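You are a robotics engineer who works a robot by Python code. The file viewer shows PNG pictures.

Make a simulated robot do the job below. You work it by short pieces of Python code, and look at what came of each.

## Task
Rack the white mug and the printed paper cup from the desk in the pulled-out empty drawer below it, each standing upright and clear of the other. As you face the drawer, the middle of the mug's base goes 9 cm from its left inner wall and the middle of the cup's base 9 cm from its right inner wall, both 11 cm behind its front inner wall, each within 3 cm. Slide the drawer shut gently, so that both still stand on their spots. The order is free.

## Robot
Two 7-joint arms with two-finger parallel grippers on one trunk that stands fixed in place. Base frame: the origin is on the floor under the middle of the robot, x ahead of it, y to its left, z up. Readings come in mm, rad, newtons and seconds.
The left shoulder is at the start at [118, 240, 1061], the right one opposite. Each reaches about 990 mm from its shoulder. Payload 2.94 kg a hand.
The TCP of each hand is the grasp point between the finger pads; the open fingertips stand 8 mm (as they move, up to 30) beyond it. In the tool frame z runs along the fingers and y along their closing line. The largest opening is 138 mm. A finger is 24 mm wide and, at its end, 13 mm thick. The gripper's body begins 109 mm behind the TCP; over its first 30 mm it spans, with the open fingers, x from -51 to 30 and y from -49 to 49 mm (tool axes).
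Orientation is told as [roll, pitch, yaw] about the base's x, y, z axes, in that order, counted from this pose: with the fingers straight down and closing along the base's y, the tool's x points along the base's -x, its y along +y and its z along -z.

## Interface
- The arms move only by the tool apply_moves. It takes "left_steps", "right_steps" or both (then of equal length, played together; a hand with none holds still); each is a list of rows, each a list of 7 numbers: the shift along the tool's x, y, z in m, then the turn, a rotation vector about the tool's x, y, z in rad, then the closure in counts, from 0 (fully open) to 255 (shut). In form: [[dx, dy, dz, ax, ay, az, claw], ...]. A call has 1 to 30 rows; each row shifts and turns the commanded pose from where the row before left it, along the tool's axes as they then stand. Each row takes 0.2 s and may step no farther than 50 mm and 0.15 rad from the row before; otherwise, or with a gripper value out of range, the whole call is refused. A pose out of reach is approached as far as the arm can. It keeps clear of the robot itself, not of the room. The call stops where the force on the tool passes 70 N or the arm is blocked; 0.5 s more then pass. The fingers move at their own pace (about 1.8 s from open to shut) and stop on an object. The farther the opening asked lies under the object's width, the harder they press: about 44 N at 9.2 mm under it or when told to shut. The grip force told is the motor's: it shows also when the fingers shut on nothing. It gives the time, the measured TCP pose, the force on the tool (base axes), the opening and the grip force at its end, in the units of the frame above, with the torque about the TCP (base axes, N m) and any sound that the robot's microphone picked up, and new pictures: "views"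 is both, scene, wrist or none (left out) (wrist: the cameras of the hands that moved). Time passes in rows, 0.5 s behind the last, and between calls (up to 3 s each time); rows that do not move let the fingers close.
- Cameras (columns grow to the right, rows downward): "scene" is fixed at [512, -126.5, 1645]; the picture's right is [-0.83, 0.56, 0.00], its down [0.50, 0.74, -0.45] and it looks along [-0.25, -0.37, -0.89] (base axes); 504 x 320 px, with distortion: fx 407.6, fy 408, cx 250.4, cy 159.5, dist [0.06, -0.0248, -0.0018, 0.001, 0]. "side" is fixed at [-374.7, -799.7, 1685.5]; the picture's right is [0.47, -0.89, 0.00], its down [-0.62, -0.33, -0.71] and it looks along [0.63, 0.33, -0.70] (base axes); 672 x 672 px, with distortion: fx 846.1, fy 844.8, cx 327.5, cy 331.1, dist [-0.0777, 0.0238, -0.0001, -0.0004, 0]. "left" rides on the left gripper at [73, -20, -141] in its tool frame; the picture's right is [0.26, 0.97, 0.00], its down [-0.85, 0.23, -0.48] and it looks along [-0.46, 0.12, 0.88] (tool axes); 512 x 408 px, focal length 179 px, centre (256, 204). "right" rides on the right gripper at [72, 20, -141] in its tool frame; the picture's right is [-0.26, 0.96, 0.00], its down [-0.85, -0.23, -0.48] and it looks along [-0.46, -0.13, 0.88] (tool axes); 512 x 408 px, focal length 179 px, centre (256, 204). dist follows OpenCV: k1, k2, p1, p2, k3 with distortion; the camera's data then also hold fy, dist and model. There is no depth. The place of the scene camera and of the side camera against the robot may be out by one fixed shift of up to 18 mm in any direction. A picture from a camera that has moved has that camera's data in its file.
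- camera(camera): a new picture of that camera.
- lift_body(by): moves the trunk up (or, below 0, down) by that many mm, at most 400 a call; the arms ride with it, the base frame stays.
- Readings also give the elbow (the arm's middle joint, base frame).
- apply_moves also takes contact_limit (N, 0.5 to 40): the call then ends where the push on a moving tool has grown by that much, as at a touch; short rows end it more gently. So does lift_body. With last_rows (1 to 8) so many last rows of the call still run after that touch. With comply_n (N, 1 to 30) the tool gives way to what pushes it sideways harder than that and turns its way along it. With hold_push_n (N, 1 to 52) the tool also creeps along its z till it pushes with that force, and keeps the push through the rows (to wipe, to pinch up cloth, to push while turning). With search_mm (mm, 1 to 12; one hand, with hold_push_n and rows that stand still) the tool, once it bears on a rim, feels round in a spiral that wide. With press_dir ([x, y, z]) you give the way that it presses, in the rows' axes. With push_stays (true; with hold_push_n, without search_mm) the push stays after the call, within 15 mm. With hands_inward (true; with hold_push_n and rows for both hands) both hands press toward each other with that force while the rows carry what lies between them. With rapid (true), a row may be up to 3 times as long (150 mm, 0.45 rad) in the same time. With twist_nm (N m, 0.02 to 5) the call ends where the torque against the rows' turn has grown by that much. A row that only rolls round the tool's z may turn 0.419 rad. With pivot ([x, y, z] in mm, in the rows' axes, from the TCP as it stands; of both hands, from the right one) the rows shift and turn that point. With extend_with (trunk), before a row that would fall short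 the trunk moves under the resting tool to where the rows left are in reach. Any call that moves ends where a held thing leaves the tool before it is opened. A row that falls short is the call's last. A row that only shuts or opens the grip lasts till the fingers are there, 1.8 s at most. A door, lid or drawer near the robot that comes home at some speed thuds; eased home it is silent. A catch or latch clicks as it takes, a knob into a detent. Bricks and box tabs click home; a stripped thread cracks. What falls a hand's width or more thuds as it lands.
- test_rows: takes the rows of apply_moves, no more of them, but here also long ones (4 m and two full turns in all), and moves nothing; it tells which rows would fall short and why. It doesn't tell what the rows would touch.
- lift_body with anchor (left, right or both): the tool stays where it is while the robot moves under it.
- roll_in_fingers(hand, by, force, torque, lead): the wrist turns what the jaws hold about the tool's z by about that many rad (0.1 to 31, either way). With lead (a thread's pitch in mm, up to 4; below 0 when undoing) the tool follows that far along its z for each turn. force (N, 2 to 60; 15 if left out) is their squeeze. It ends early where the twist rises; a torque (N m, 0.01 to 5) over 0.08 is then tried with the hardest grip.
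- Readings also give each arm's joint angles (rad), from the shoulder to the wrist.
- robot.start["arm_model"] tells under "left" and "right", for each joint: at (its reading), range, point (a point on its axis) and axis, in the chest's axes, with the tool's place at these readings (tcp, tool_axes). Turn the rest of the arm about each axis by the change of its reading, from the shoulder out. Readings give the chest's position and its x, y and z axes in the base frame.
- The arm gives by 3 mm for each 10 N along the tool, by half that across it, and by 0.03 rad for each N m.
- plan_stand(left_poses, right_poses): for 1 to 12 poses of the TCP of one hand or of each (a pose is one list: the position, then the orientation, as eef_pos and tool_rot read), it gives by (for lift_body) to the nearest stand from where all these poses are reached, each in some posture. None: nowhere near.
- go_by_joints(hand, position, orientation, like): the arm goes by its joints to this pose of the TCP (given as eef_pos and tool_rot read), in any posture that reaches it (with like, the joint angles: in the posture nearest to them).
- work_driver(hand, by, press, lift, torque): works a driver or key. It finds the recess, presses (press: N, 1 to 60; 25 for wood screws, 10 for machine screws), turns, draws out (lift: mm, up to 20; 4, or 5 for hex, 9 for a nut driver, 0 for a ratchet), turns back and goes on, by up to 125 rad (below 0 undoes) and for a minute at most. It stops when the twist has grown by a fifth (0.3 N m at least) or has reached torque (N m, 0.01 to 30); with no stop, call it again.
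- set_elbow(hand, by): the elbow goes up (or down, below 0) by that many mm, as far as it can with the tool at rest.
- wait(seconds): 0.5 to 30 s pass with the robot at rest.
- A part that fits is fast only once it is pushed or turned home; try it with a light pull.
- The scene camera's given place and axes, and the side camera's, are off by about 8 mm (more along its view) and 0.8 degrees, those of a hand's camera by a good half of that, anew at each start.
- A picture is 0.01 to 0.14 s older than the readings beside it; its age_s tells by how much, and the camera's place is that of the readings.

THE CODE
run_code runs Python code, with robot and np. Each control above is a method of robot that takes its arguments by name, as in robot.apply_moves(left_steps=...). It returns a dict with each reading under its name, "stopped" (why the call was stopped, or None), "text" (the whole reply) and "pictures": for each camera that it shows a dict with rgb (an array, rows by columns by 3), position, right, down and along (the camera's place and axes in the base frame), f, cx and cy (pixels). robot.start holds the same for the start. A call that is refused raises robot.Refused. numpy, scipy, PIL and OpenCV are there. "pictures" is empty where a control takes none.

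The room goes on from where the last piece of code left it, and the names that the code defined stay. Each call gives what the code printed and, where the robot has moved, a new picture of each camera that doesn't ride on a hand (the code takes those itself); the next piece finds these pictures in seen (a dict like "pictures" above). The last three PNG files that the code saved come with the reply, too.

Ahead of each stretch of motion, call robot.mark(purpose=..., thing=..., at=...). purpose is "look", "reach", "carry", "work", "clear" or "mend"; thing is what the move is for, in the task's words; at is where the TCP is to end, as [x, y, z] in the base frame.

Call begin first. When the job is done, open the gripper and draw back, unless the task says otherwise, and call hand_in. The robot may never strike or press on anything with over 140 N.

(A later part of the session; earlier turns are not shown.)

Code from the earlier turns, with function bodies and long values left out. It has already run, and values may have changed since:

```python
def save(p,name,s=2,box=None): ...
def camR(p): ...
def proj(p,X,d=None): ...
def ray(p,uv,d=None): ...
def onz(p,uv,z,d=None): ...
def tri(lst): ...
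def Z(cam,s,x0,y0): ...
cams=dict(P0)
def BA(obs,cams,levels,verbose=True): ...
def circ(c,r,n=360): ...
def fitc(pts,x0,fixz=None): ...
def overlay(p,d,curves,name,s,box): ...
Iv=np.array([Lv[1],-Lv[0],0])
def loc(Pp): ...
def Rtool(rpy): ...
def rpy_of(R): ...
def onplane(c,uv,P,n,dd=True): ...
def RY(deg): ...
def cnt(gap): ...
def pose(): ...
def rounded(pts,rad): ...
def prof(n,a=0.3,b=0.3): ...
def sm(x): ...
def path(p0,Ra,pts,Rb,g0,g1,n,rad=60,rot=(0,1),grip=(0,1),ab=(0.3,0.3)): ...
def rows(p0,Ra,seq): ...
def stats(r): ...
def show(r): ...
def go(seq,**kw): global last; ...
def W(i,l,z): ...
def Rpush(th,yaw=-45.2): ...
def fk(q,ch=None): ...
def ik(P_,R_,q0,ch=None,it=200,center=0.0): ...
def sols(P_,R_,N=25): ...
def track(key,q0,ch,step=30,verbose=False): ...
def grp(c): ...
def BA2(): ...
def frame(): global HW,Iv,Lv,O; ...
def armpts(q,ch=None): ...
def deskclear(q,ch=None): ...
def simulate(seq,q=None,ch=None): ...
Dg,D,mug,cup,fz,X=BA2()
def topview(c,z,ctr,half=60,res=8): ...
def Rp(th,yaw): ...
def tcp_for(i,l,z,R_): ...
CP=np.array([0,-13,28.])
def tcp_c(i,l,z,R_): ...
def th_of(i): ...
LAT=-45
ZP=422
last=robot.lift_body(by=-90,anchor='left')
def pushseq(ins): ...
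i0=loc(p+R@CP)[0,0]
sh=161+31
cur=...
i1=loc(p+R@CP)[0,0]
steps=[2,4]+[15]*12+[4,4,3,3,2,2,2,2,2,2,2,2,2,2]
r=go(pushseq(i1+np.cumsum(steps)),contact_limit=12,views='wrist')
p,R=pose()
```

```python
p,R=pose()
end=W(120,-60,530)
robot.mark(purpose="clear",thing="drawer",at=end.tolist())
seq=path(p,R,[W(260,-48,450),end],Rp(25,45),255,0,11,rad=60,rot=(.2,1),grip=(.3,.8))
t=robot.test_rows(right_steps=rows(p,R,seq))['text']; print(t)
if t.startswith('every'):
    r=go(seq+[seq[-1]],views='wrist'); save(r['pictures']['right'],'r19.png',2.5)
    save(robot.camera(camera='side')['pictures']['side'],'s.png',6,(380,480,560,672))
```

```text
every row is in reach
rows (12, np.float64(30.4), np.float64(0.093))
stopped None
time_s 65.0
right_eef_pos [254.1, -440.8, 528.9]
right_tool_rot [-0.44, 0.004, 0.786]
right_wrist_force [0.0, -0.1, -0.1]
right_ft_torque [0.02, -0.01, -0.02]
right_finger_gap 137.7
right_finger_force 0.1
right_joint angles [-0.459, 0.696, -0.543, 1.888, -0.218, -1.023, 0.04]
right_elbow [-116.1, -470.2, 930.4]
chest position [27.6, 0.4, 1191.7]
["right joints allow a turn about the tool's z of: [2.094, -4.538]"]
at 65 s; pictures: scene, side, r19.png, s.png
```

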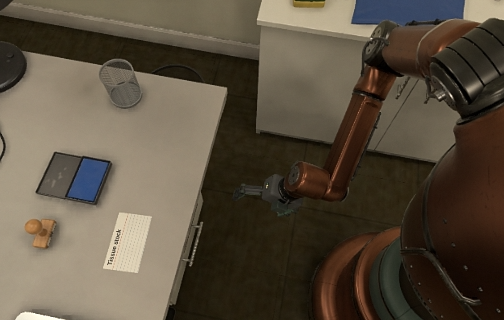

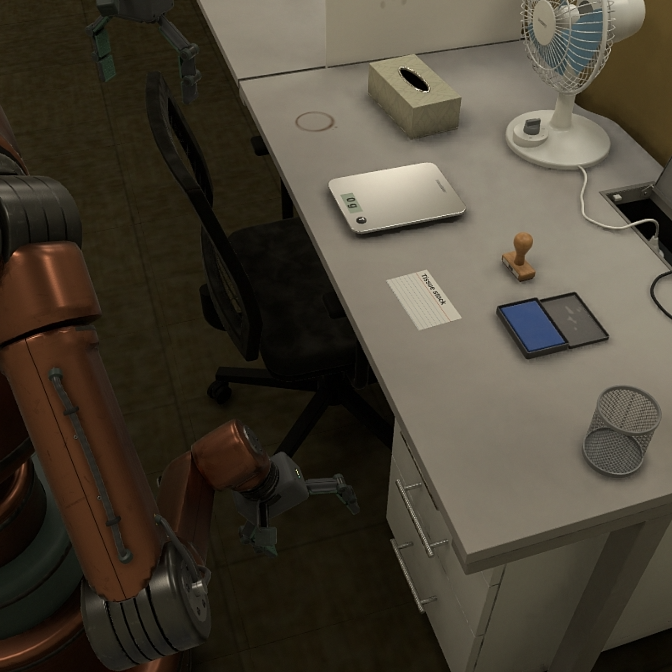

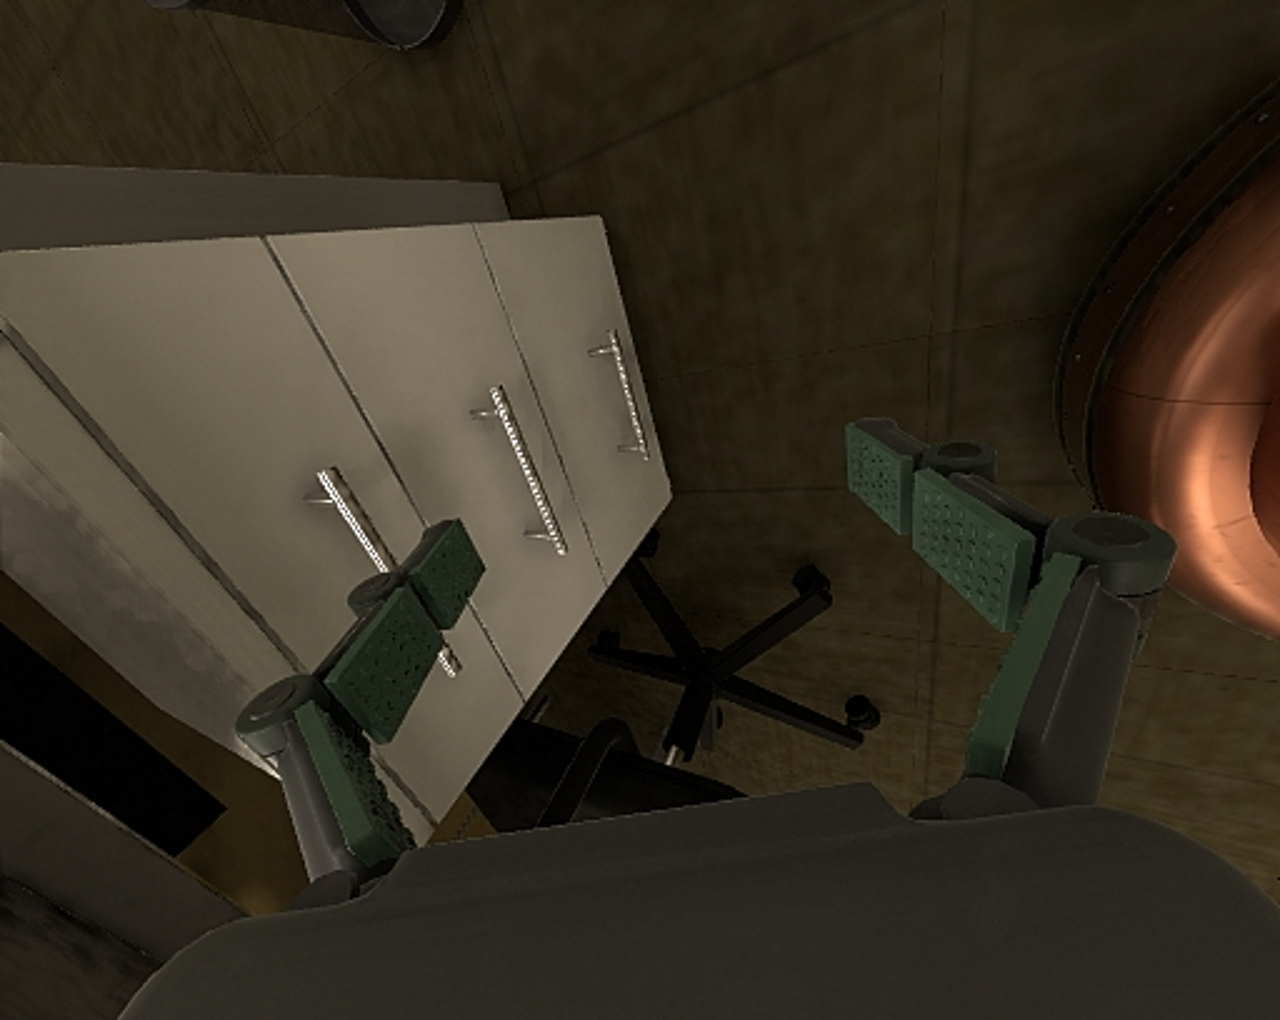

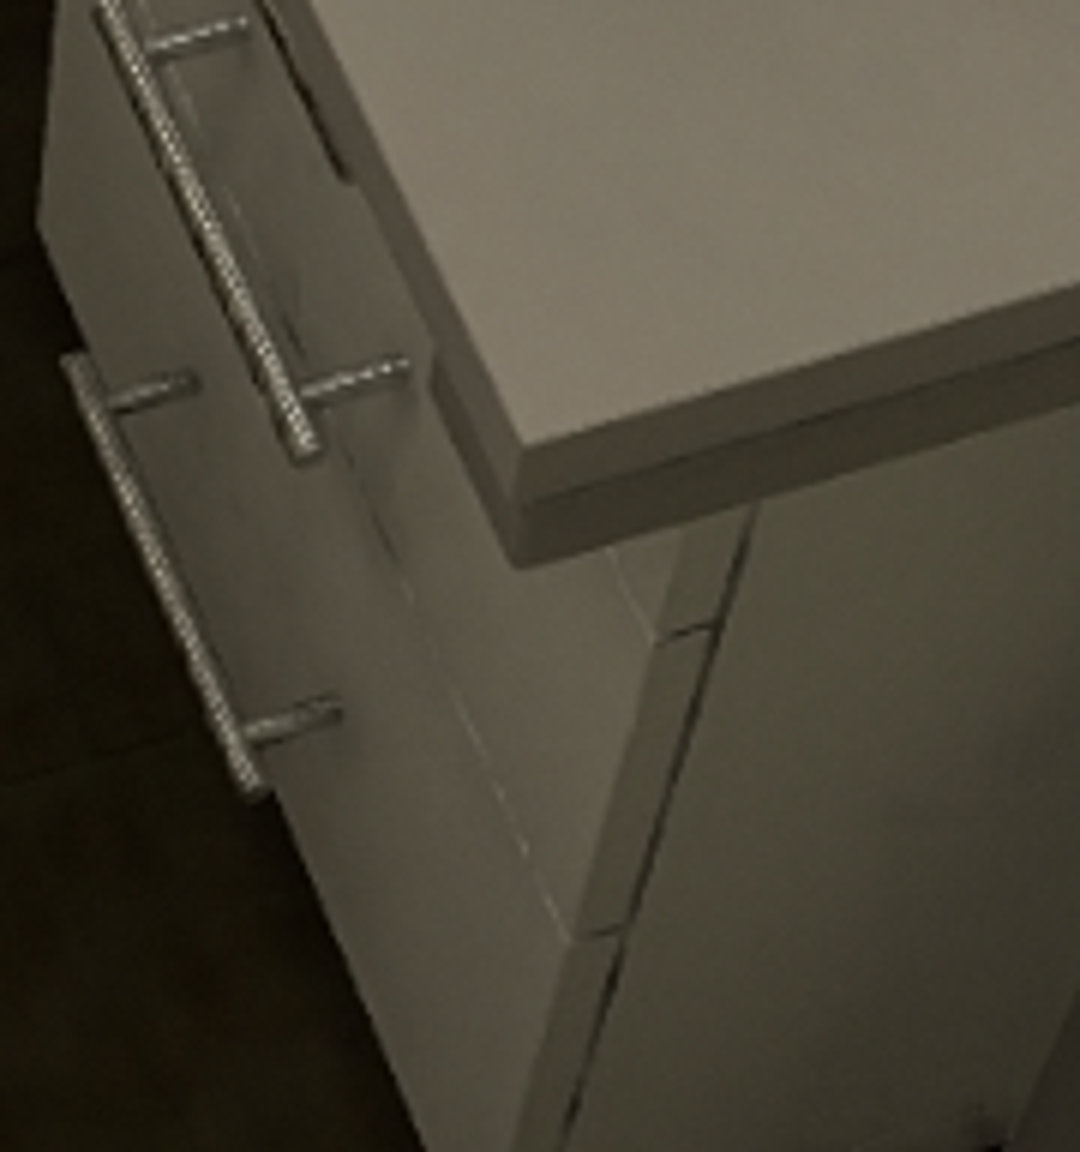

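Request:
hand_in()

```text
Handed in.
```

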